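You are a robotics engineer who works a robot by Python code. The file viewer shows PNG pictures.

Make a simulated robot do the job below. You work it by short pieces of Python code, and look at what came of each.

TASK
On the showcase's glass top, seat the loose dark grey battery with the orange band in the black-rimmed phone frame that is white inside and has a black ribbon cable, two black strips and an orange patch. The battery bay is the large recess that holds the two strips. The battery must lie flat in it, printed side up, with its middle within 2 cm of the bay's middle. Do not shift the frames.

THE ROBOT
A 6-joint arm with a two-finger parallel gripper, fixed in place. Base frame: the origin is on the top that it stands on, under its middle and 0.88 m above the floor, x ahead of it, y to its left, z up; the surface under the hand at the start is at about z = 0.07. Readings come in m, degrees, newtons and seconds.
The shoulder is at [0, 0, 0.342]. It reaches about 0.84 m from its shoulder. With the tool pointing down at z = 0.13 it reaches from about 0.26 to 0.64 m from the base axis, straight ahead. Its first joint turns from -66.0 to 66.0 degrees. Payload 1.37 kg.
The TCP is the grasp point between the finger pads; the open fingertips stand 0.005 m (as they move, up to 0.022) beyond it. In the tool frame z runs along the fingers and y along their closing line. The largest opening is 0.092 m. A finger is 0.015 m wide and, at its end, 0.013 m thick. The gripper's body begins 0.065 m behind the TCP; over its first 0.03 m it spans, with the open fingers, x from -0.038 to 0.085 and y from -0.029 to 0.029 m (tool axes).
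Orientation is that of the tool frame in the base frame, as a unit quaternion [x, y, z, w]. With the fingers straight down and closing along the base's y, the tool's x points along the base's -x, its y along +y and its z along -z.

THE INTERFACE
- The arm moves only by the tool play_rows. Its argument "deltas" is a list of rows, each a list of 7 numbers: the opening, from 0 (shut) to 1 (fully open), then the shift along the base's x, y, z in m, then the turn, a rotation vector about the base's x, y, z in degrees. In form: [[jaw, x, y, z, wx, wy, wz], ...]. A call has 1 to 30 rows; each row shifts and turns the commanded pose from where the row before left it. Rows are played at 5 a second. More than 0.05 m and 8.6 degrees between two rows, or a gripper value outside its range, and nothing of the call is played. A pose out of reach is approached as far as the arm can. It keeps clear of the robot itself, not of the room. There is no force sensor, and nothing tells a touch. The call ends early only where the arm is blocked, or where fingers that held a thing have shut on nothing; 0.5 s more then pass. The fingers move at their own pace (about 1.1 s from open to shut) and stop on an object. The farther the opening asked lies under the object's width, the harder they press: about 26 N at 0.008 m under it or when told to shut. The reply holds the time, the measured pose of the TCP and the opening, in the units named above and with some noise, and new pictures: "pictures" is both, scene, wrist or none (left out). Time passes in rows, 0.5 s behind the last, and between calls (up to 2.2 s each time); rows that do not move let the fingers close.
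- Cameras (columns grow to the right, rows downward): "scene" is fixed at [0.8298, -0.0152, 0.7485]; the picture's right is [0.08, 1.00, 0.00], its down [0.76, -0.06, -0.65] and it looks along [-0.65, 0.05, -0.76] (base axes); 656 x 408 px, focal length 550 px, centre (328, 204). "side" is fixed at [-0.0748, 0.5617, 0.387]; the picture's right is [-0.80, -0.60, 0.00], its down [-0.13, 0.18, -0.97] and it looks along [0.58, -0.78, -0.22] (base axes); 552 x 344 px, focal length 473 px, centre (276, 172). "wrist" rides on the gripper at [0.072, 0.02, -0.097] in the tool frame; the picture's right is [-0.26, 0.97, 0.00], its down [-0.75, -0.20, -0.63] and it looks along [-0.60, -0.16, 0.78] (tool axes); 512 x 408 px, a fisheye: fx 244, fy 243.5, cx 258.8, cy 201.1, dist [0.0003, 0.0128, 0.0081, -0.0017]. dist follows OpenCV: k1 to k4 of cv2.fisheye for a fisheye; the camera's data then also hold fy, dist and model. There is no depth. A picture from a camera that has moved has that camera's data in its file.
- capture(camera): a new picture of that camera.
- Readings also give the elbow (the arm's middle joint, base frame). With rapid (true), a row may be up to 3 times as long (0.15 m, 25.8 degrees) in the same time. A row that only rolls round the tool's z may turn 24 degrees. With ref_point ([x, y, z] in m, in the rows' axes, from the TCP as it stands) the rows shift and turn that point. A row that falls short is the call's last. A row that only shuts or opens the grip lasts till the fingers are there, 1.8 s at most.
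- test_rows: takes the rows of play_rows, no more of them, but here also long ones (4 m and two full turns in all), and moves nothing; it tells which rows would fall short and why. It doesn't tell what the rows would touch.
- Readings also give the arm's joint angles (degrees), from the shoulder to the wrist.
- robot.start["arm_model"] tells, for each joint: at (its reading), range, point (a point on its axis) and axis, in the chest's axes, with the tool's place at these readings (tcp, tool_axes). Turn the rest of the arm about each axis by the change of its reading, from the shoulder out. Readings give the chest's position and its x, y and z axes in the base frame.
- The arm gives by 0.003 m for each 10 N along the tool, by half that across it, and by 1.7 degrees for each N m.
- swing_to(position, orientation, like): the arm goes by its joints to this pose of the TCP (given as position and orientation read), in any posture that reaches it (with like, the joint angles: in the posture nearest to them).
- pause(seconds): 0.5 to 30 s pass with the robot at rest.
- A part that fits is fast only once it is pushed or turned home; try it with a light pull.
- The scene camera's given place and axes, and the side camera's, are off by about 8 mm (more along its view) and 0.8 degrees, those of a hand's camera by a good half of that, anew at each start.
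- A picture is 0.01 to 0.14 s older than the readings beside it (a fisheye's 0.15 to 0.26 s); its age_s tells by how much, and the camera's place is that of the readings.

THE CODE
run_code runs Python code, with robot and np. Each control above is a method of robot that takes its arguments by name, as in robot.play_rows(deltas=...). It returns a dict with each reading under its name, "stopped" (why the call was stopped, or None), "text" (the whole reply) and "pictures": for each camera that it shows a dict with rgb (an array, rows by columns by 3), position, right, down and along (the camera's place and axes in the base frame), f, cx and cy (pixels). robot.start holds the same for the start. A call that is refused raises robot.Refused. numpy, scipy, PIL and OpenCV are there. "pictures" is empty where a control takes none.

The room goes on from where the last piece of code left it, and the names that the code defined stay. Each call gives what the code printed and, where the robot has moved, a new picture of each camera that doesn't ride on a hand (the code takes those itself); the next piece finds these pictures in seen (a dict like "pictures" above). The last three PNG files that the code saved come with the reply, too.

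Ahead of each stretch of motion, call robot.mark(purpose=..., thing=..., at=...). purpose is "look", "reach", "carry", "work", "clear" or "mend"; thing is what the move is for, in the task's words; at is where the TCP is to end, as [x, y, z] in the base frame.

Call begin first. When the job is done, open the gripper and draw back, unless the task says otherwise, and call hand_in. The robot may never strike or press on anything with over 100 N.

Request:
begin()

```text
The code runs in /workdir/runs/start0.
time: 0.0
position: [0.3434, 0.015, 0.3286]
orientation: [-0.001, 1.0, 0.0, 0.0]
width: 0.0922
joint angles: [-2.5, 13.2, 0.0, 117.8, 0.0, 48.9, 2.5]
elbow: [0.1092, 0.0037, 0.6851]
chest position: [0.0001, -0.0004, 0.3422]
chest axes: [[1.0, 0.0, 0.0], [0.0, 1.0, 0.0], [0.0, 0.0, 1.0]]
at 0 s; pictures: scene, side
```

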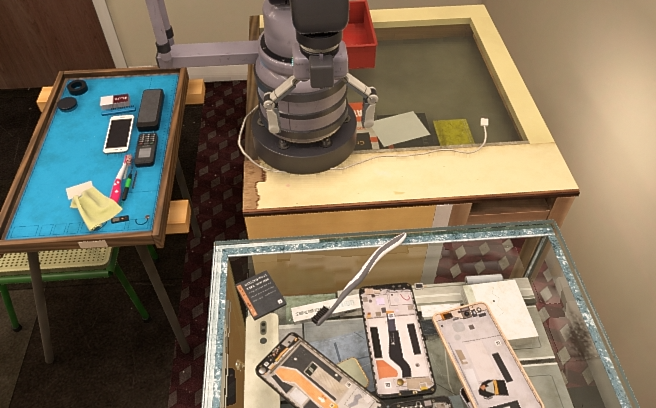

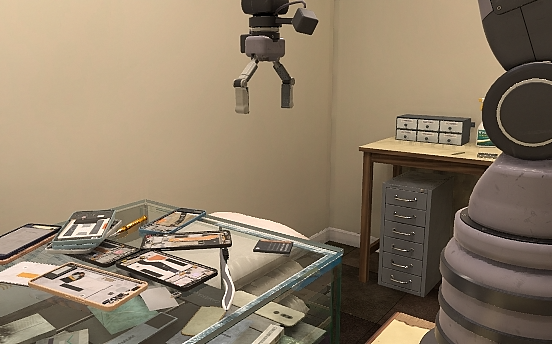

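```python
from PIL import Image
import cv2
print(robot.start.keys())
print(robot.start['text'])
print(robot.start['arm_model'])
P={}
for c in ['scene','side','wrist']:
    r=robot.capture(camera=c)
    p=r['pictures'][c]; P[c]=p
    print(c,{k:v for k,v in p.items() if k!='rgb'})
def save(rgb,name,box=None,s=3):
    im=Image.fromarray(rgb)
    if box: im=im.crop(box)
    im=im.resize((int(im.width*s),int(im.height*s)),Image.LANCZOS); im.save(name)
save(P['scene']['rgb'],'a.png',(200,220,560,408),4)
save(P['side']['rgb'],'b.png',(0,180,360,344),4)
save(P['wrist']['rgb'],'c.png',None,2.5)
```

```text
dict_keys(['stopped', 'text', 'time', 'position', 'orientation', 'width', 'joint angles', 'elbow', 'chest position', 'chest axes', 'pictures', 'arm_model'])
time: 0.0
position: [0.3434, 0.015, 0.3286]
orientation: [-0.001, 1.0, 0.0, 0.0]
width: 0.0922
joint angles: [-2.5, 13.2, 0.0, 117.8, 0.0, 48.9, 2.5]
elbow: [0.1092, 0.0037, 0.6851]
chest position: [0.0001, -0.0004, 0.3422]
chest axes: [[1.0, 0.0, 0.0], [0.0, 1.0, 0.0], [0.0, 0.0, 1.0]]
{'at': [-2.48, 13.21, 0.0, 117.85, 0.01, 48.94, 2.47], 'range': [[-64.0, 64.0], [-84.0, 118.0], [0.0, 0.0], [2.0, 147.0], [-164.0, 164.0], [-115.0, 115.0], [-172.0, 172.0]], 'point': [[0.0, 0.0, -0.122], [0.0, 0.0, 0.0], [0.0245, 0.0011, 0.1047], [0.1114, 0.0048, 0.342], [0.1993, 0.0086, 0.3058], [0.3436, 0.0149, 0.18], [0.3436, 0.0149, 0.112]], 'axis': [[0.0, 0.0, -1.0], [-0.0433, 0.9991, 0.0], [0.0, 0.0, 0.0], [-0.0433, 0.9991, 0.0], [0.7534, 0.0327, -0.6568], [-0.0432, 0.9991, 0.0002], [0.0001, 0.0002, -1.0]], 'slides': [False, False, False, False, False, False, False], 'tcp': [0.3436, 0.0149, -0.014], 'tool_axes': [[-1.0, -0.0001, -0.0001], [-0.0001, 1.0, 0.0002], [0.0001, 0.0002, -1.0]]}
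scene {'position': array([ 0.8298, -0.0152,  0.7485]), 'right': array([0.0828, 0.9966, 0.    ]), 'down': array([ 0.7558, -0.0628, -0.6518]), 'along': array([-0.6495,  0.0539, -0.7584]), 'f': 549.8, 'cx': 328.0, 'cy': 204.0, 'age_s': 0.114}
side {'position': array([-0.0748,  0.5617,  0.387 ]), 'right': array([-0.8019, -0.5974,  0.    ]), 'down': array([-0.1332,  0.1788, -0.9748]), 'along': array([ 0.5824, -0.7818, -0.223 ]), 'f': 472.6, 'cx': 276.0, 'cy': 172.0, 'age_s': 0.07}
wrist {'position': array([0.2724, 0.0331, 0.4251]), 'right': array([2.626e-01, 9.649e-01, 8.000e-04]), 'down': array([ 0.7532, -0.2055,  0.625 ]), 'along': array([ 0.6032, -0.1635, -0.7807]), 'f': 244.0, 'cx': 258.8, 'cy': 201.1, 'fy': 243.5, 'dist': array([ 0.0003,  0.0128,  0.0081, -0.0017]), 'model': 'fisheye', 'age_s': 0.257}
at 0 s; pictures: a.png, b.png, c.png
```

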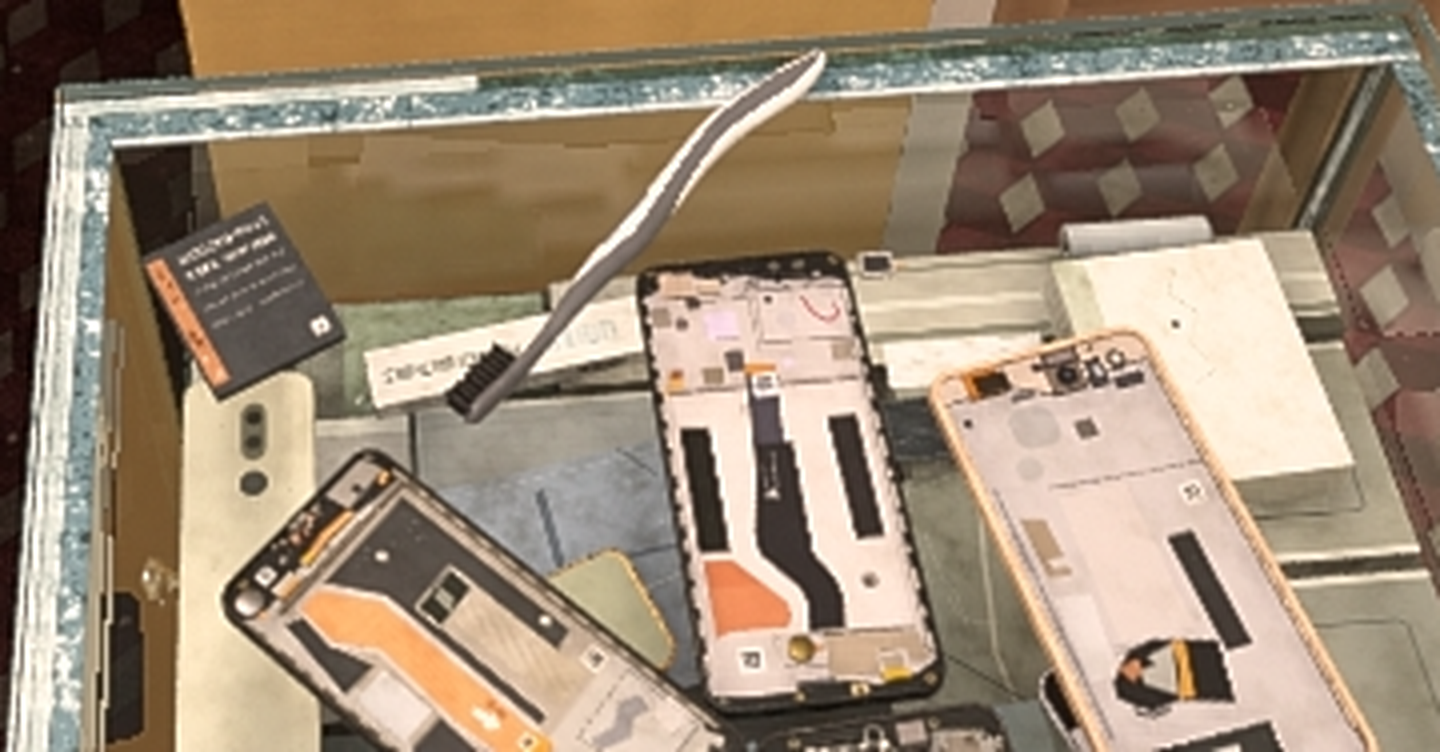

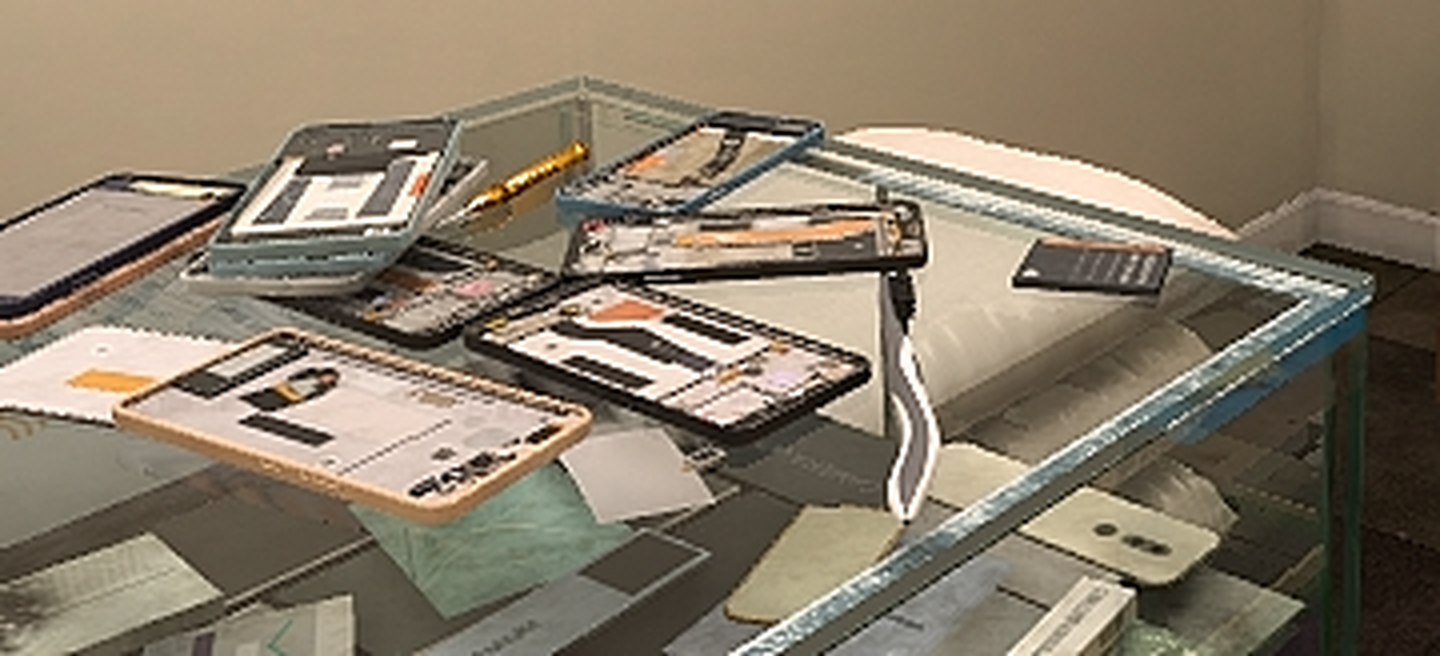

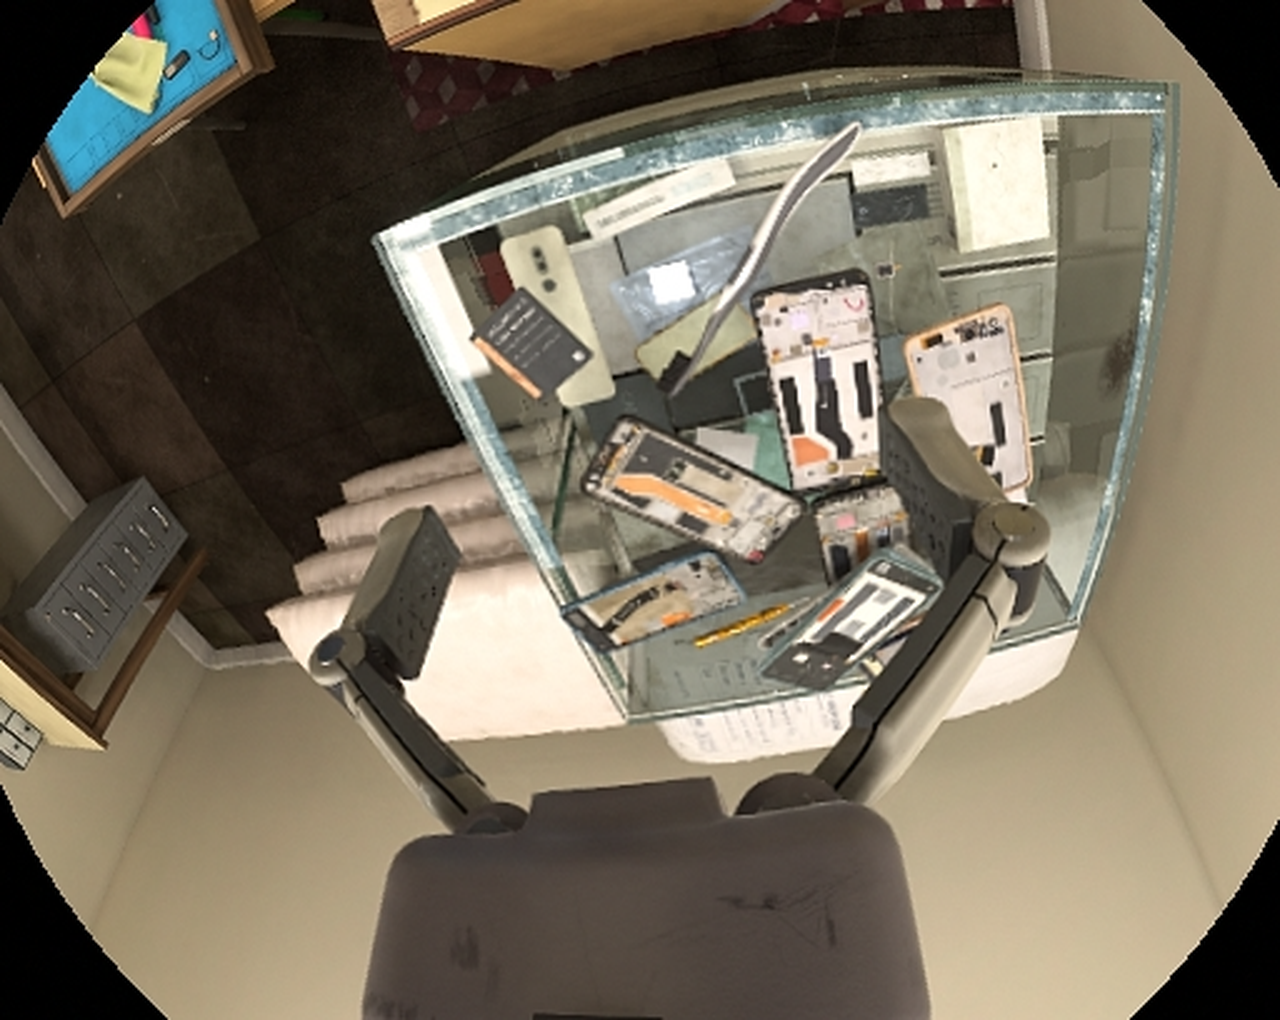

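```python
def grid(rgb,name,box,s):
    from PIL import ImageDraw
    im=Image.fromarray(rgb).crop(box)
    im=im.resize((im.width*s,im.height*s),Image.BICUBIC)
    d=ImageDraw.Draw(im)
    for x in range((box[0]//10+1)*10,box[2],10):
        X=(x-box[0]+.5)*s; d.line([(X,0),(X,8)],fill='red'); d.text((X+2,8),str(x),fill='red')
    for y in range((box[1]//10+1)*10,box[3],10):
        Y=(y-box[1]+.5)*s; d.line([(0,Y),(8,Y)],fill='red'); d.text((10,Y-4),str(y),fill='red')
    im.save(name)
def avg(c,n=8):
    ps=[robot.capture(camera=c)['pictures'][c] for i in range(n)]
    p=dict(ps[-1]); p['rgb']=np.mean([q['rgb'].astype(float) for q in ps],0).round().astype(np.uint8)
    for k in ['position','right','down','along']:
        p[k]=np.mean([q[k] for q in ps],0)
    return p
for c in P: P[c]=avg(c,6)
grid(P['scene']['rgb'],'a.png',(225,260,445,408),7)
grid(P['side']['rgb'],'b.png',(105,225,305,305),8)
grid(P['wrist']['rgb'],'c.png',(180,95,370,210),8)
```

```text
at 0 s; pictures: a.png, b.png, c.png
```

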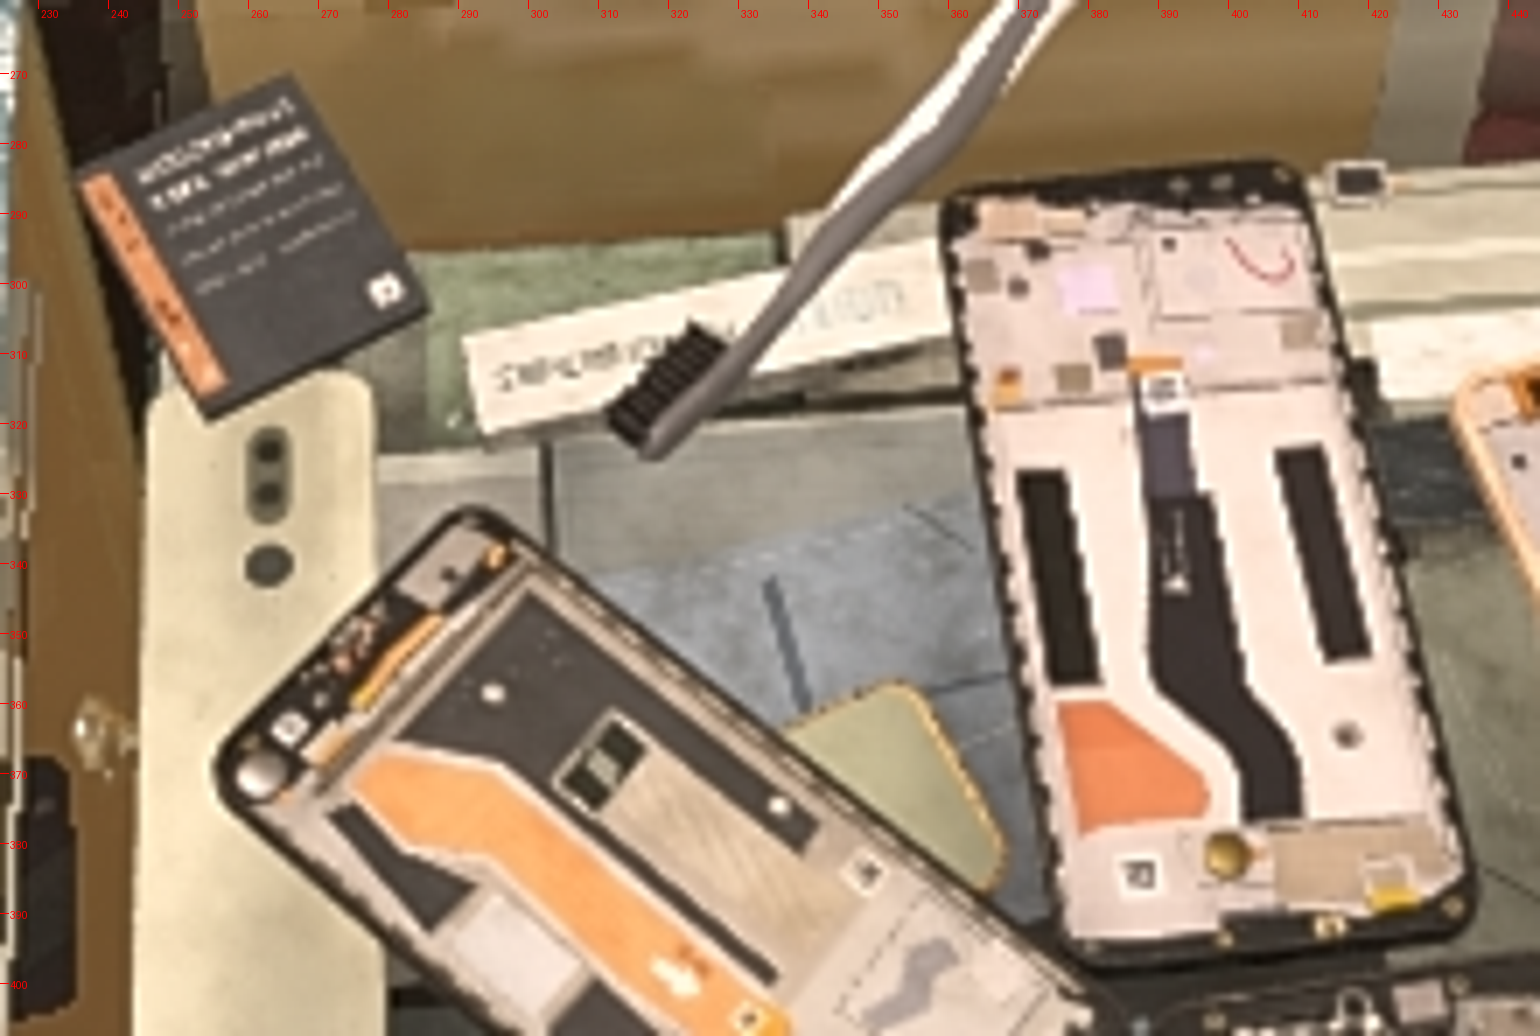

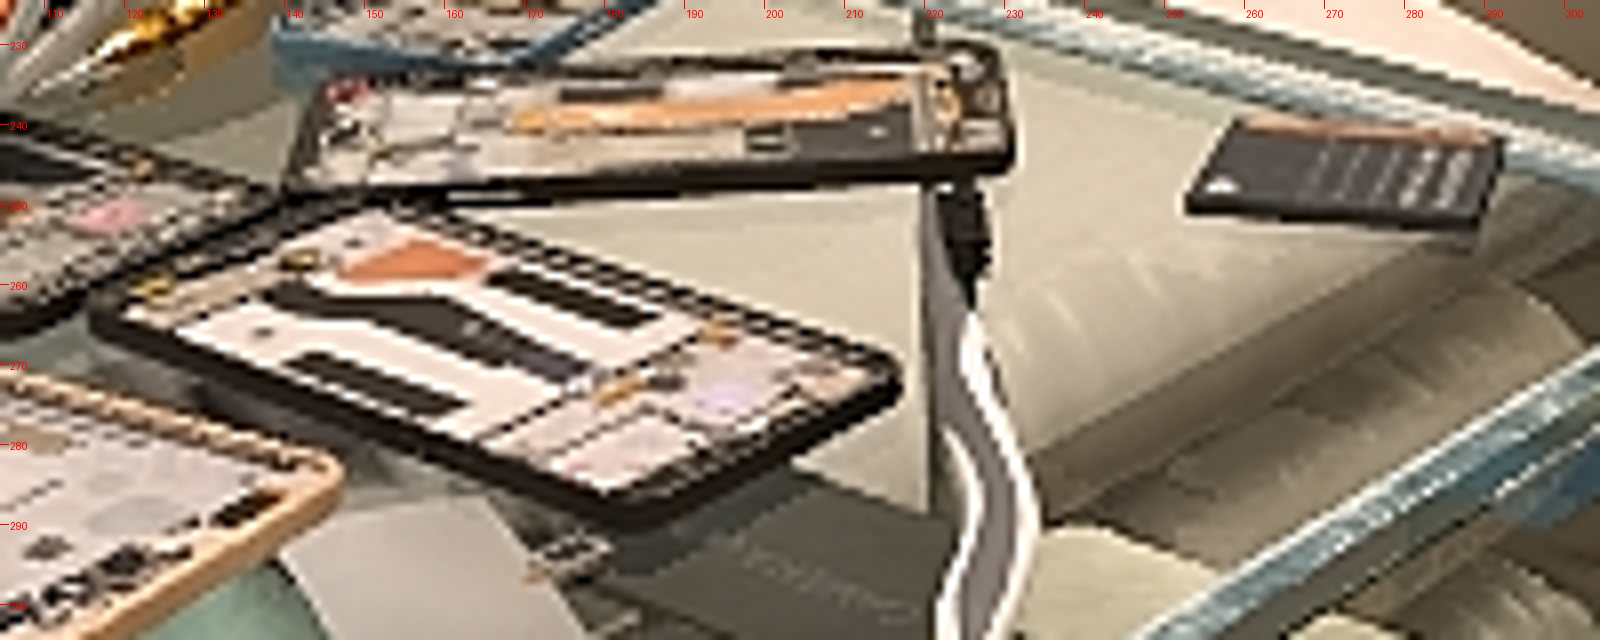

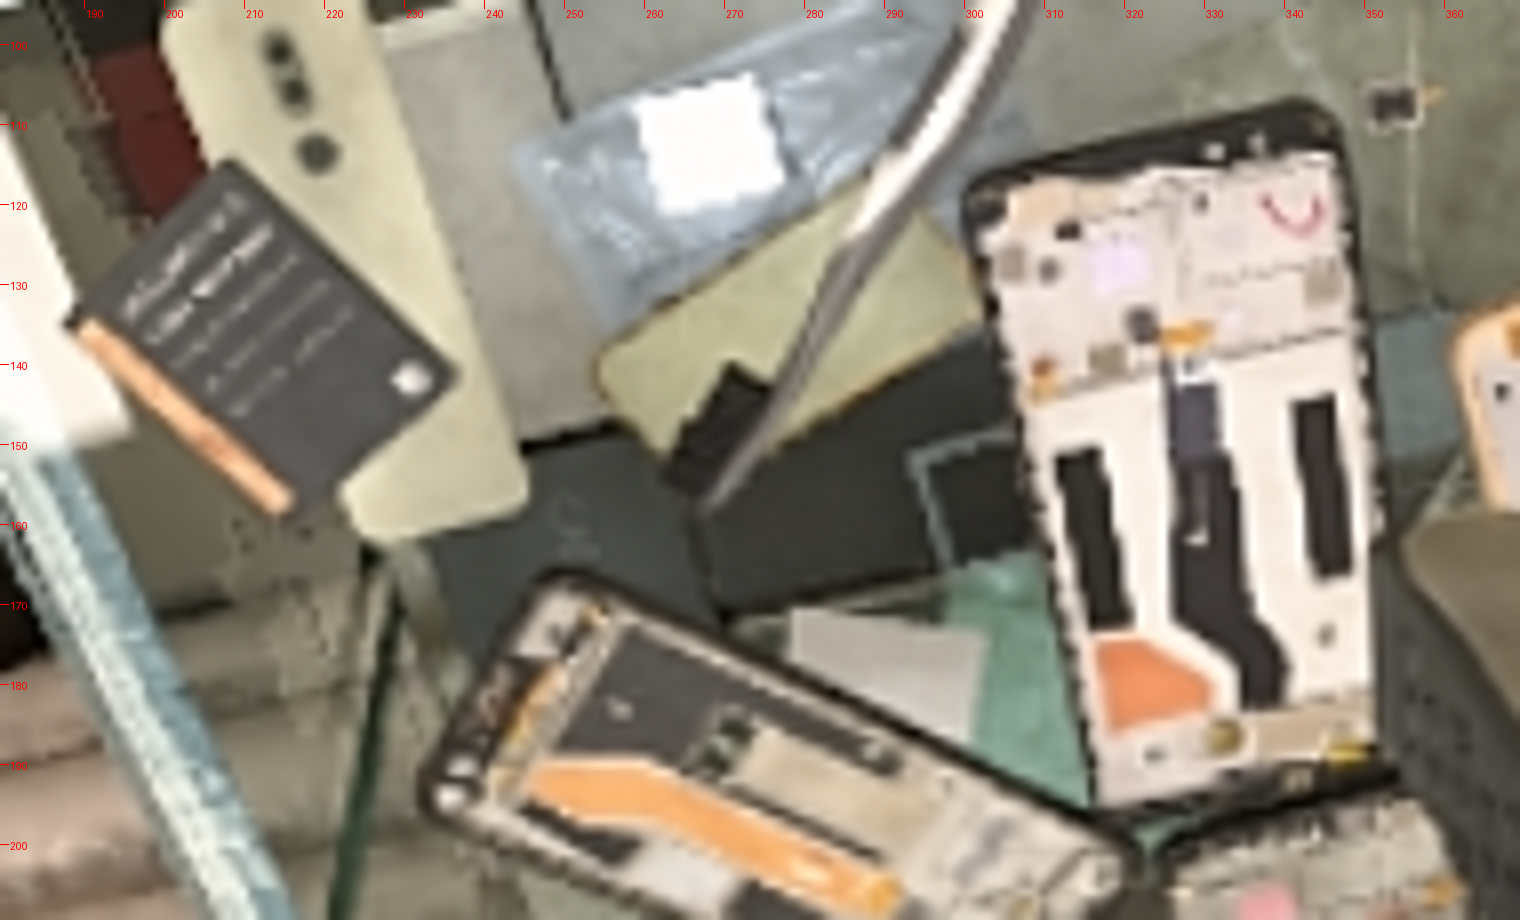

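```python
from scipy.spatial.transform import Rotation as Rot
from scipy.optimize import least_squares
def Rof(p): 
    M=np.array([p['right'],p['down'],p['along']]).T
    u,s,vt=np.linalg.svd(M); return u@vt
def proj(p,X,R=None,t=None):
    R=Rof(p) if R is None else R; t=p['position'] if t is None else t
    q=(np.atleast_2d(X)-t)@R
    if p.get('model')=='fisheye':
        r=np.hypot(q[:,0],q[:,1]); th=np.arctan2(r,q[:,2]); k=p['dist']
        td=th*(1+k[0]*th**2+k[1]*th**4+k[2]*th**6+k[3]*th**8)
        return np.c_[p['cx']+p['f']*td*q[:,0]/r,p['cy']+p['fy']*td*q[:,1]/r]
    return np.c_[p['cx']+p['f']*q[:,0]/q[:,2],p['cy']+p['f']*q[:,1]/q[:,2]]
def ray(p,uv,R=None):
    R=Rof(p) if R is None else R
    if p.get('model')=='fisheye':
        x=(uv[0]-p['cx'])/p['f']; y=(uv[1]-p['cy'])/p['fy']; td=np.hypot(x,y); th=td;k=p['dist']
        for i in range(30): th=td/(1+k[0]*th**2+k[1]*th**4+k[2]*th**6+k[3]*th**8)
        d=np.array([np.sin(th)*x/td,np.sin(th)*y/td,np.cos(th)])
    else:
        d=np.array([(uv[0]-p['cx'])/p['f'],(uv[1]-p['cy'])/p['f'],1.]); d/=np.linalg.norm(d)
    return R@d
def onz(p,uv,z,R=None,t=None):
    t=p['position'] if t is None else t
    d=ray(p,uv,R); return t+d*(z-t[2])/d[2]
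def px(box,s,XY): return np.array([XY[0]/s+box[0]-.5,XY[1]/s+box[1]-.5])
obs={}
sc=dict(A=(289,70),B=(74,172),C=(210,413),D=(428,306),bq=(384,290),pur=(1088,287),osm=(1008,383),gold=(1227,855),screw=(1348,736),yel=(1393,897),fq=(1139,873),sl=(1058,577),sr=(1323,554),chip=(1358,181))
sd=dict(bq=(1220,185),D=(1186,199),A=(1478,216),B=(1503,135),C=(1237,116),pur=(716,396),osm=(720,333),gold=(297,261),screw=(263,332),yel=(152,290),fq=(352,243),sl=(574,299),sr=(378,384),chip=(568,548))
wr=dict(A=(229,158),B=(65,322),D=(460,377),bq=(408,379),pur=(1119,265),osm=(1043,377),gold=(1223,737),screw=(1326,634),yel=(1350,752),fq=(1155,753),sl=(1093,539),sr=(1322,487),chip=(1393,104))
obs['scene']={k:px((225,260),7,v) for k,v in sc.items()}
obs['side']={k:px((105,225),8,v) for k,v in sd.items()}
obs['wrist']={k:px((180,95),8,v) for k,v in wr.items()}
def tri(rs):
    A=np.zeros((3,3));b=np.zeros(3)
    for o,d in rs:
        M=np.eye(3)-np.outer(d,d);A+=M;b+=M@o
    X=np.linalg.solve(A,b); return X,[np.linalg.norm(np.cross(X-o,d)) for o,d in rs]
names=list(sc)
X0={}
for n in names:
    X,e=tri([(P[c]['position'],ray(P[c],obs[c][n])) for c in obs if n in obs[c]]); X0[n]=X
    print(n,X.round(4),np.round(e,4))
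cams=['scene','side','wrist']
sig={'scene':(.006,.6),'side':(.006,.6),'wrist':(.003,.3)}
def unpack(x):
    C={}
    for i,c in enumerate(cams):
        v=x[6*i:6*i+6]; C[c]=(Rof(P[c])@Rot.from_rotvec(np.radians(v[3:]*sig[c][1])).as_matrix(),P[c]['position']+v[:3]*sig[c][0])
    return C,{n:x[18+3*i:21+3*i] for i,n in enumerate(names)}
def res(x):
    C,X=unpack(x); r=[x[:18]]
    for c in cams:
        for n,uv in obs[c].items(): r.append((proj(P[c],X[n],*C[c])[0]-uv)/.4)
    return np.concatenate(r)
s=least_squares(res,np.r_[np.zeros(18),np.concatenate([X0[n] for n in names])],x_scale='jac')
C,X=unpack(s.x); print(s.x[:18].round(2), np.abs(s.fun[18:]).max())
for n in names: print(n,X[n].round(4))
for a,b in ['AB','BC','CD','DA']: d=X[b]-X[a]; print(a,b,np.linalg.norm(d),np.degrees(np.arctan2(d[1],d[0])))
cov=np.linalg.inv(s.jac.T@s.jac); print(np.sqrt(np.diag(cov))[18:24])
```

```text
A [ 0.3657 -0.0702  0.0683] [0.0014 0.0014 0.0024]
B [ 0.3882 -0.1143  0.0685] [0.0007 0.0024 0.003 ]
C [ 0.447  -0.0856  0.0687] [0.0003 0.0003]
D [ 0.4245 -0.0424  0.0666] [0.001  0.002  0.0026]
bq [ 0.4213 -0.0514  0.0682] [0.0011 0.0023 0.0031]
pur [0.4325 0.0911 0.0677] [0.0006 0.0021 0.0025]
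osm [0.4528 0.0716 0.0683] [0.0011 0.0015 0.0022]
gold [0.5523 0.0991 0.0681] [0.0008 0.0009 0.0013]
screw [0.5305 0.1254 0.067 ] [0.0013 0.0012 0.0013]
yel [0.5629 0.1282 0.0693] [0.0006 0.0006 0.0007]
fq [0.554  0.083  0.0665] [0.0005 0.001  0.0014]
sl [0.4937 0.0758 0.0664] [0.0016 0.0012 0.0013]
sr [0.4928 0.1273 0.0665] [0.0019 0.0016 0.0015]
chip [0.41   0.1507 0.0663] [0.0016 0.0017 0.0022]
[-0.48 -0.21 -0.14  0.1  -0.23 -0.32 -0.84  0.02  0.27  0.05  0.07  0.5
  0.66  0.09 -0.06  0.02 -0.5   0.07] 1.9317336067214086
A [ 0.3646 -0.072   0.0695]
B [ 0.3869 -0.1161  0.0697]
C [ 0.4444 -0.0881  0.0695]
D [ 0.4231 -0.0441  0.0684]
bq [ 0.4199 -0.0531  0.07  ]
pur [0.431  0.0889 0.0701]
osm [0.4513 0.0696 0.0708]
gold [0.5502 0.0971 0.071 ]
screw [0.5287 0.1232 0.0699]
yel [0.5607 0.1258 0.0722]
fq [0.5518 0.0811 0.0694]
sl [0.492  0.0738 0.069 ]
sr [0.4912 0.1251 0.0692]
chip [0.4088 0.1482 0.0687]
A B 0.04942113723560005 -63.14818273666901
B C 0.0639403546852897 25.943231572025958
C D 0.048846438429431926 115.86780026650676
D A 0.06480021137963984 -154.57147481143528
[0.00310475 0.00342676 0.00460007 0.00319015 0.00361692 0.0046725 ]
at 0 s; pictures: none, as the robot has not moved
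```

```python
for n,XY,z in [('bayTL',(985,411),.071),('bayTR',(1335,382),.071),('bayBL',(1055,836),.071),('bayBR',(1435,817),.071),('oTL',(938,195),.073),('oTR',(1300,155),.073),('oBL',(1050,962),.073),('oBR',(1482,925),.073)]:
    X[n]=onz(P['scene'],px((225,260),7,XY),z,*C['scene']); print(n,X[n].round(4))
for a,b in [('bayTL','bayTR'),('bayBL','bayBR'),('bayTL','bayBL'),('bayTR','bayBR'),('oTL','oTR'),('oBL','oBR'),('oTL','oBL'),('oTR','oBR')]:
    d=X[b]-X[a]; print(a,b,np.linalg.norm(d).round(4),np.degrees(np.arctan2(d[1],d[0])).round(1))
print(np.mean([X[k] for k in ['bayTL','bayTR','bayBL','bayBR']],0), np.mean([X[k] for k in 'ABCD'],0))
grid(P['scene']['rgb'],'a.png',(245,30,395,145),8)
grid(P['side']['rgb'],'b.png',(215,0,335,125),8)
grid(P['wrist']['rgb'],'c.png',(100,140,440,340),4)
```

```text
bayTL [0.457  0.0644 0.071 ]
bayTR [0.4561 0.1342 0.071 ]
bayBL [0.5441 0.0665 0.071 ]
bayBR [0.546  0.1362 0.071 ]
oTL [0.4082 0.0606 0.073 ]
oTR [0.4045 0.1362 0.073 ]
oBL [0.5679 0.0622 0.073 ]
oBR [0.5673 0.1401 0.073 ]
bayTL bayTR 0.0699 90.8
bayBL bayBR 0.0697 88.5
bayTL bayBL 0.0871 1.4
bayTR bayBR 0.0899 1.2
oTL oTR 0.0756 92.8
oBL oBR 0.0779 90.4
oTL oBL 0.1597 0.6
oTR oBR 0.1629 1.4
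[0.50081136 0.10030737 0.071     ] [ 0.40475804 -0.08006204  0.06926777]
at 0 s; pictures: a.png, b.png, c.png
```

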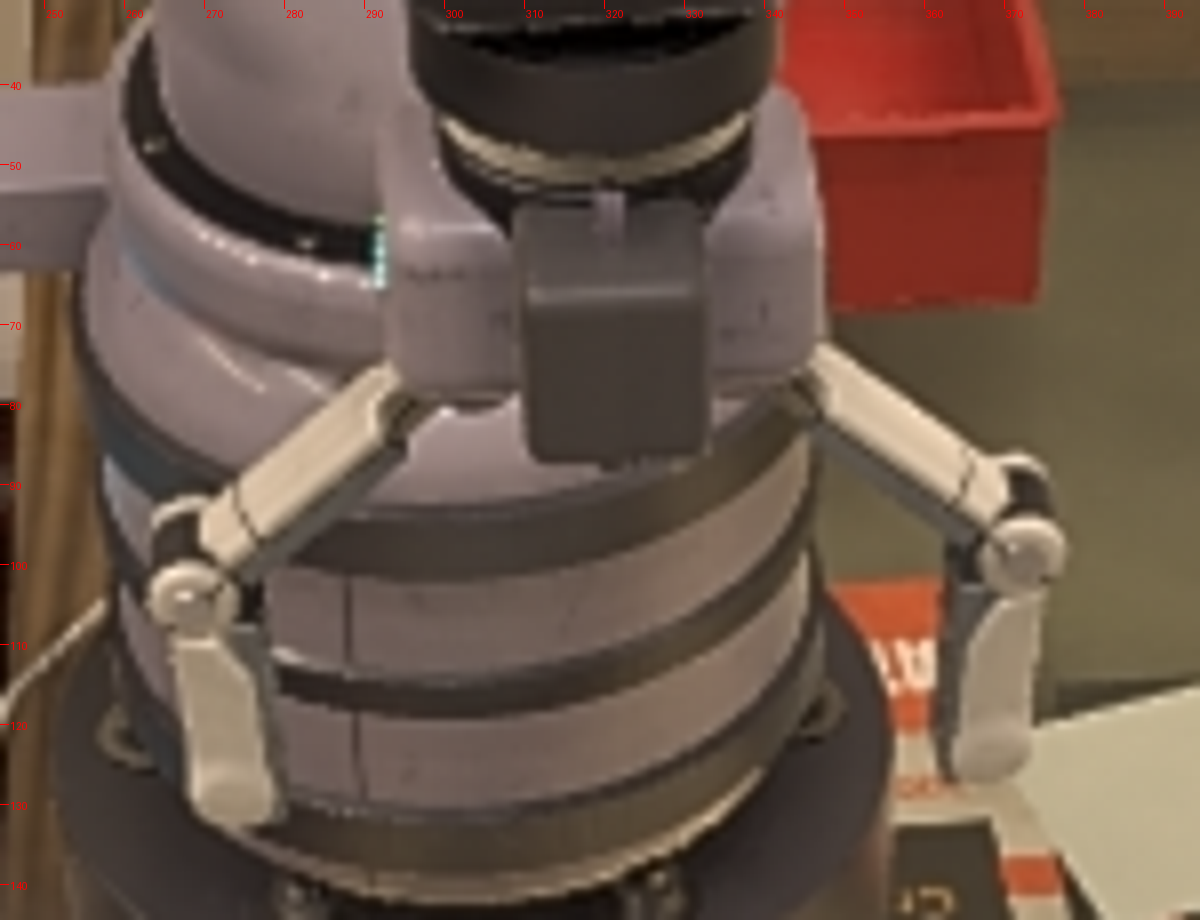

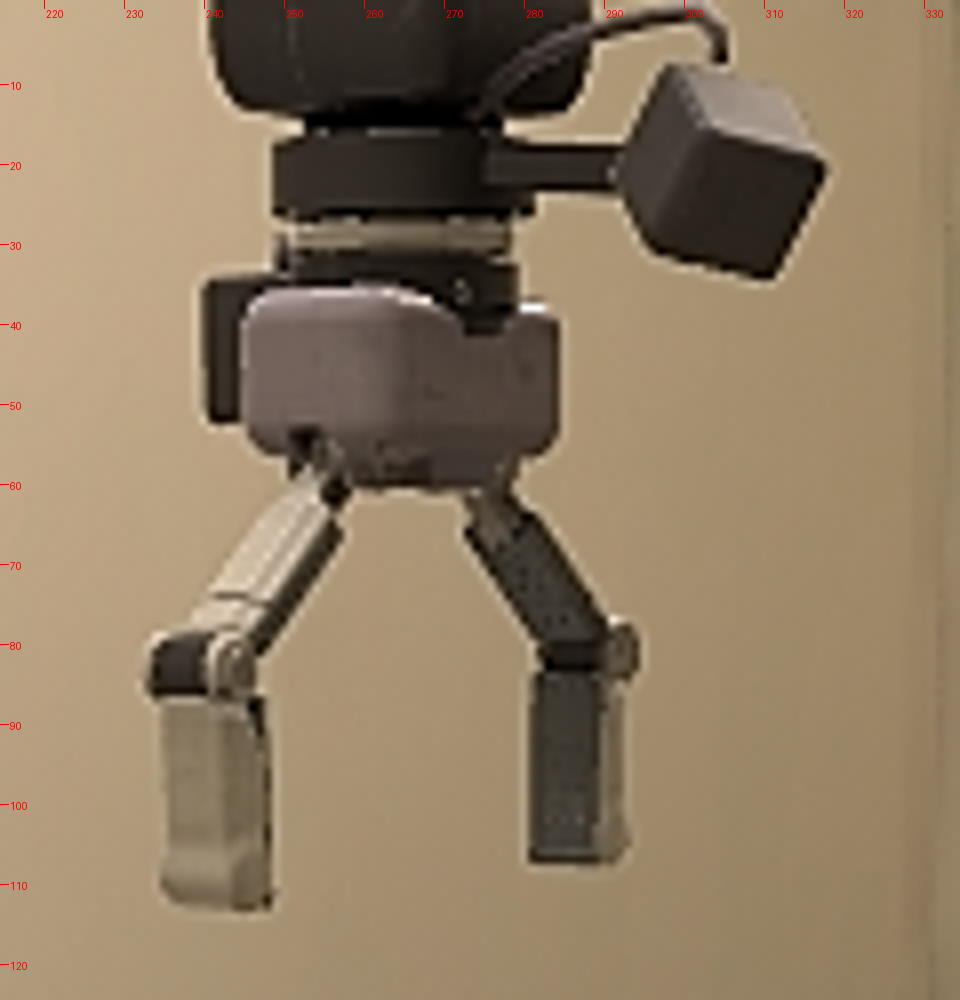

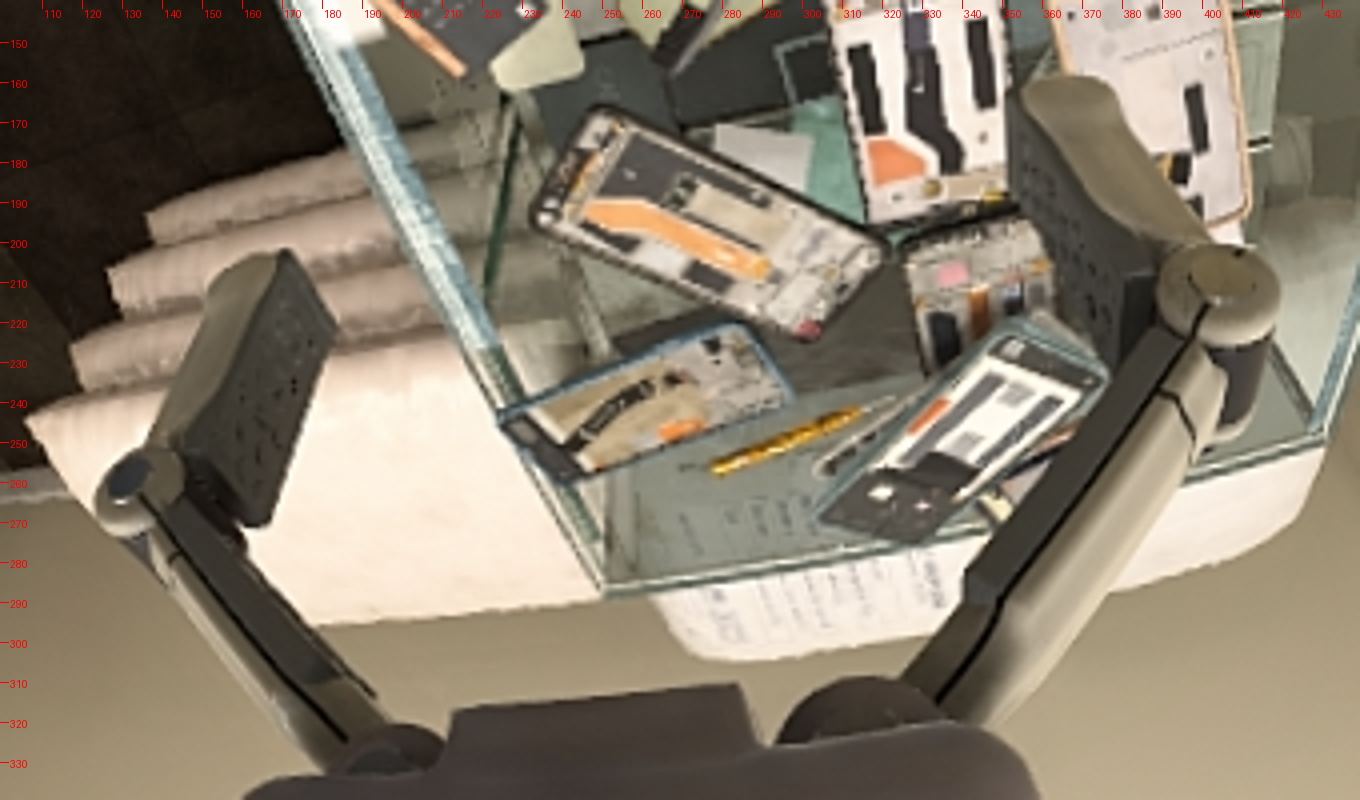

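```python
r0=robot.start
Rt0=Rot.from_quat(r0['orientation']).as_matrix(); t0=np.array(r0['position'])
tips=np.array([[sx*.0075,sy*.0461,.005] for sy in(-1,1) for sx in (1,-1)])
for c in cams: print(c,proj(P[c],t0+tips@Rt0.T).round(1).tolist(), proj(P[c],t0+tips@Rt0.T,*C[c]).round(1).tolist())
Rdown=Rot.from_quat([0,1,0,0])
def Ryaw(a): return Rot.from_euler('z',a,degrees=True)*Rdown
cmd={'p':t0.copy(),'R':Rot.from_quat(r0['orientation']),'j':1.0}
def ease(n):
    u=np.linspace(0,1,n+1); return (1-np.cos(np.pi*u))/2
def mkrows(pts,Rs,js):
    return [[float(js[i+1]),*(pts[i+1]-pts[i]).tolist(),*np.degrees((Rs[i+1]*Rs[i].inv()).as_rotvec()).tolist()] for i in range(len(pts)-1)]
def plan(p,R,j,n,ctrl=()):
    s=ease(n); cp=[cmd['p'],*[np.array(c,float) for c in ctrl],np.array(p,float)]
    from math import comb
    m=len(cp)-1
    pts=[sum(comb(m,k)*u**k*(1-u)**(m-k)*cp[k] for k in range(m+1)) for u in s]
    rv=(R*cmd['R'].inv()).as_rotvec()
    Rs=[Rot.from_rotvec(rv*u)*cmd['R'] for u in s]
    js=[cmd['j']+(j-cmd['j'])*u for u in s]
    return mkrows(pts,Rs,js)
def play(rows,**k):
    r=robot.play_rows(deltas=rows,**k)
    for w in rows:
        cmd['p']=cmd['p']+np.array(w[1:4]); cmd['R']=Rot.from_rotvec(np.radians(w[4:]))*cmd['R']; cmd['j']=w[0]
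    print(r['text']); print('cmd',cmd['p'].round(4),'stopped',r['stopped']); return r
rows=plan([.405,-.080,.15],Ryaw(-64.3),.86,14,ctrl=[[.405,-.080,.26]])
print(np.round(rows,3))
print(robot.test_rows(deltas=rows)['text'])
print(robot.capture(camera='wrist')['text'])
grid(P['wrist']['rgb'],'a.png',(335,150,425,240),10)
grid(P['wrist']['rgb'],'b.png',(115,190,205,280),10)
```

```text
scene [[279.4, 122.4], [279.8, 131.0], [357.9, 118.0], [359.4, 126.5]] [[282.2, 123.9], [282.5, 132.5], [360.9, 119.7], [362.4, 128.2]]
side [[292.3, 106.8], [284.3, 106.3], [253.9, 111.6], [245.4, 110.9]] [[289.0, 107.9], [281.0, 107.4], [250.4, 112.9], [242.1, 112.3]]
wrist [[175.8, 196.8], [187.4, 216.5], [347.8, 157.4], [349.3, 181.8]] [[174.3, 194.4], [186.1, 214.4], [347.7, 154.3], [349.4, 179.1]]
[[ 9.980e-01  2.000e-03 -2.000e-03 -2.000e-03  0.000e+00  0.000e+00
  -8.080e-01]
 [ 9.930e-01  4.000e-03 -7.000e-03 -5.000e-03  0.000e+00  0.000e+00
  -2.382e+00]
 [ 9.850e-01  7.000e-03 -1.000e-02 -9.000e-03  0.000e+00  0.000e+00
  -3.837e+00]
 [ 9.740e-01  8.000e-03 -1.300e-02 -1.200e-02  0.000e+00  0.000e+00
  -5.100e+00]
 [ 9.600e-01  9.000e-03 -1.400e-02 -1.500e-02  0.000e+00  0.000e+00
  -6.107e+00]
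 [ 9.460e-01  9.000e-03 -1.300e-02 -1.700e-02  0.000e+00  0.000e+00
  -6.807e+00]
 [ 9.300e-01  8.000e-03 -1.200e-02 -1.900e-02  0.000e+00  0.000e+00
  -7.167e+00]
 [ 9.140e-01  6.000e-03 -9.000e-03 -2.000e-02  0.000e+00  0.000e+00
  -7.167e+00]
 [ 9.000e-01  4.000e-03 -7.000e-03 -2.000e-02  0.000e+00  0.000e+00
  -6.807e+00]
 [ 8.860e-01  3.000e-03 -4.000e-03 -1.900e-02  0.000e+00  0.000e+00
  -6.107e+00]
 [ 8.750e-01  1.000e-03 -2.000e-03 -1.600e-02  0.000e+00  0.000e+00
  -5.100e+00]
 [ 8.670e-01  1.000e-03 -1.000e-03 -1.300e-02  0.000e+00  0.000e+00
  -3.837e+00]
 [ 8.620e-01  0.000e+00 -0.000e+00 -8.000e-03  0.000e+00  0.000e+00
  -2.382e+00]
 [ 8.600e-01  0.000e+00 -0.000e+00 -3.000e-03  0.000e+00  0.000e+00
  -8.080e-01]]
every row is in reach
taken
at 0 s; pictures: scene, side, a.png, b.png
```

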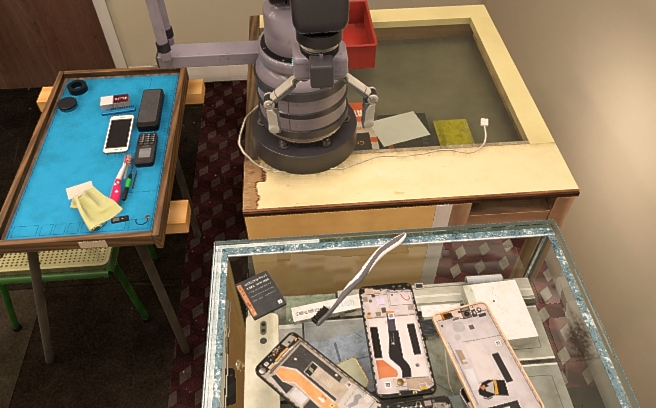

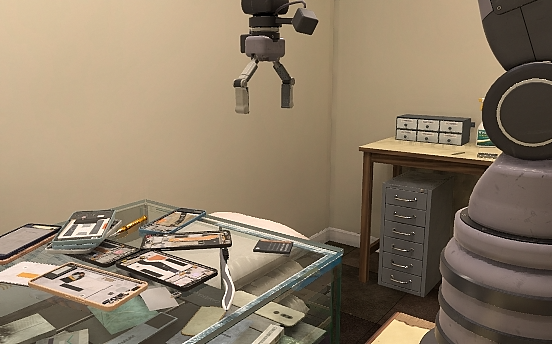

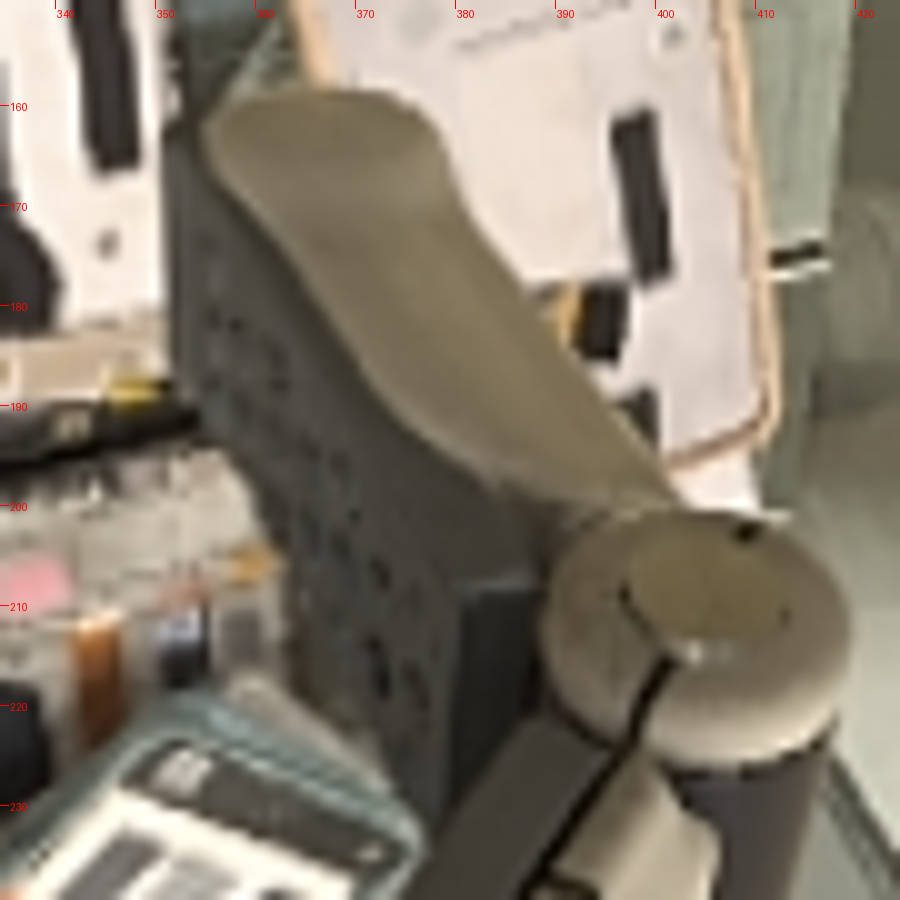

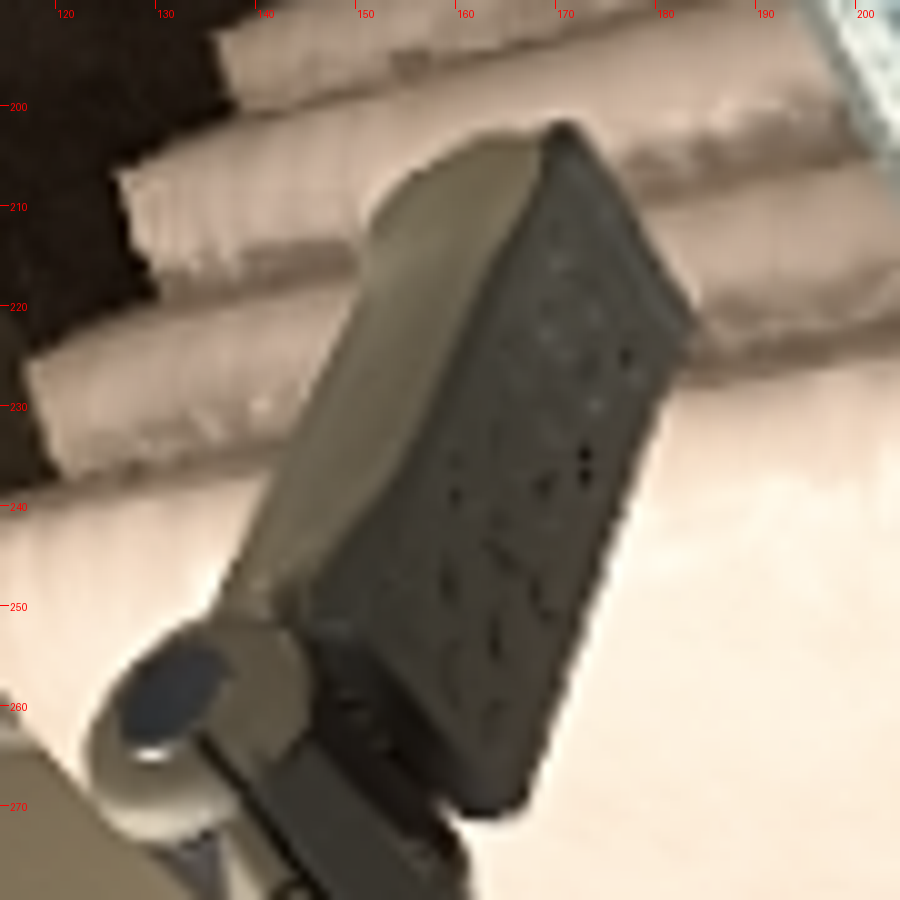

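```python
robot.mark(purpose='reach',thing='dark grey battery with the orange band',at=[.405,-.080,.083])
rows=plan([.405,-.080,.135],Ryaw(-64.3),.84,14,ctrl=[[.405,-.080,.26]])
r1=play(rows)
P1={c:avg(c,6) for c in cams}
print({k:v for k,v in P1['wrist'].items() if k!='rgb'})
rr=robot.capture(camera='wrist'); print(rr.keys())
save(P1['wrist']['rgb'],'c.png',None,2.5)
```

```text
time: 3.3
position: [0.4053, -0.079, 0.1343]
orientation: [0.533, 0.846, 0.001, 0.0]
width: 0.0778
joint angles: [11.2, 44.8, 0.0, 112.0, 0.1, 23.1, 53.1]
elbow: [0.2689, -0.0523, 0.5768]
joints allow a turn about the tool's z of: [120.0, -220.0]
chest position: [0.0001, -0.0004, 0.3422]
chest axes: [[1.0, 0.0, 0.0], [0.0, 1.0, 0.0], [0.0, 0.0, 1.0]]
cmd [ 0.405 -0.08   0.135] stopped None
{'position': array([ 0.3911, -0.0066,  0.2305]), 'right': array([0.9835, 0.1811, 0.0018]), 'down': array([ 0.1403, -0.7681,  0.6249]), 'along': array([ 0.1146, -0.6143, -0.7807]), 'f': 244.0, 'cx': 258.8, 'cy': 201.1, 'fy': 243.5, 'dist': array([ 0.0003,  0.0128,  0.0081, -0.0017]), 'model': 'fisheye', 'age_s': 0.251}
dict_keys(['stopped', 'text', 'taken', 'pictures'])
at 3 s; pictures: scene, side, c.png
```

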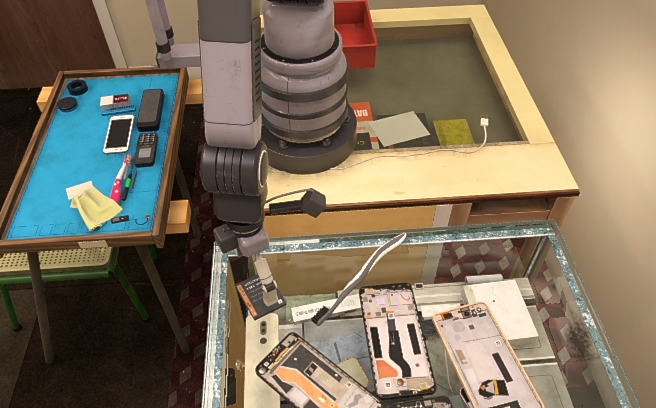

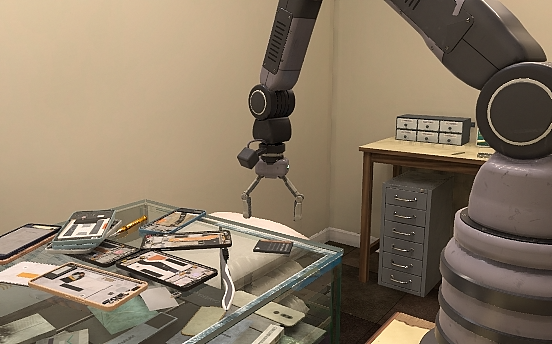

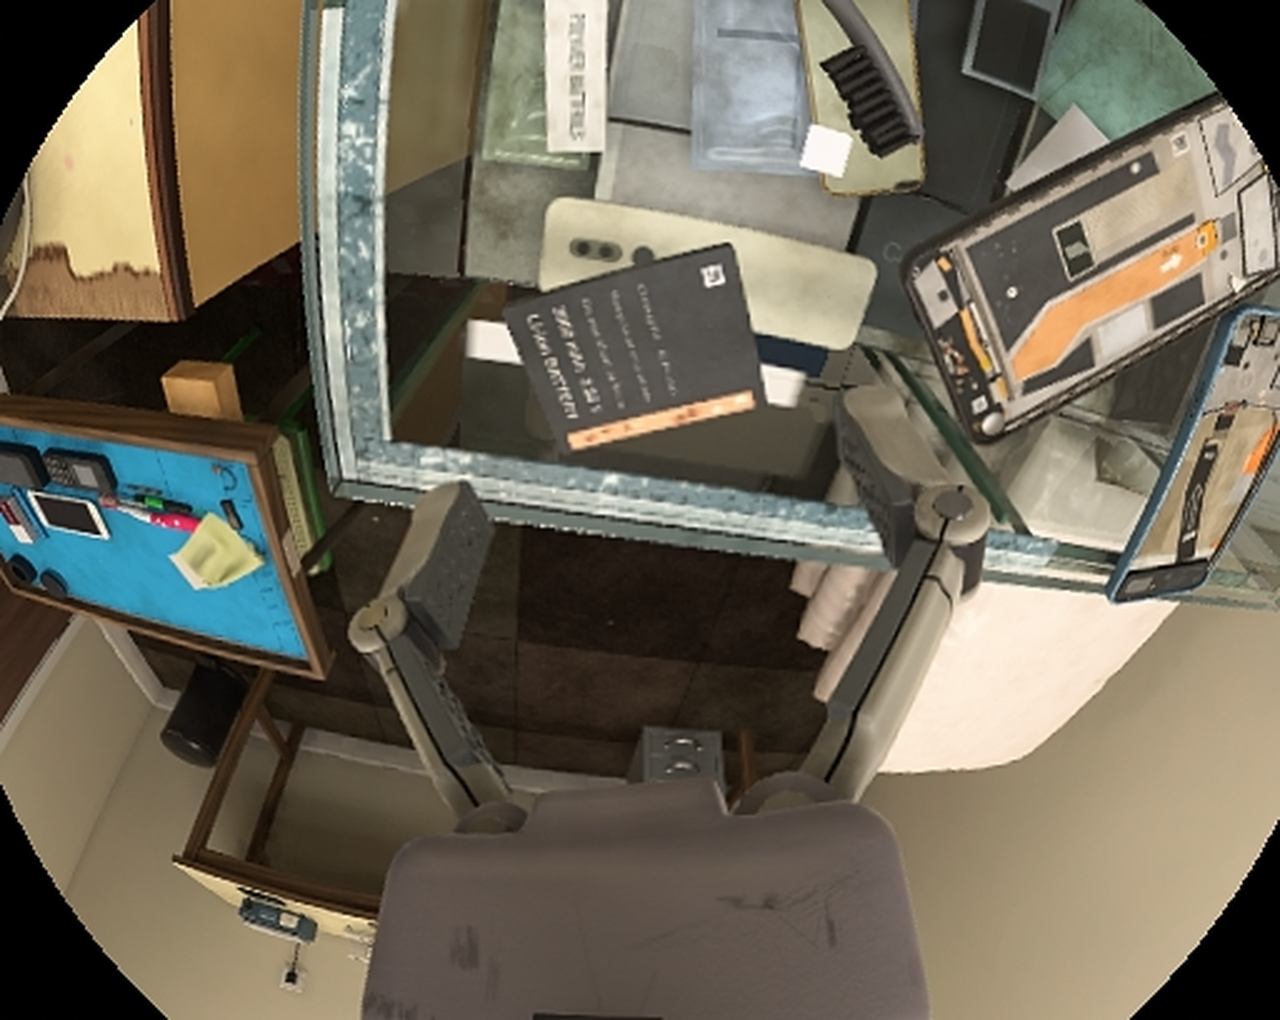

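```python
grid(P1['wrist']['rgb'],'a.png',(165,85,365,225),8)
grid(P1['side']['rgb'],'b.png',(230,170,320,262),12)
grid(P1['wrist']['rgb'],'c.png',(320,10,512,185),7)
```

```text
at 3 s; pictures: a.png, b.png, c.png
```

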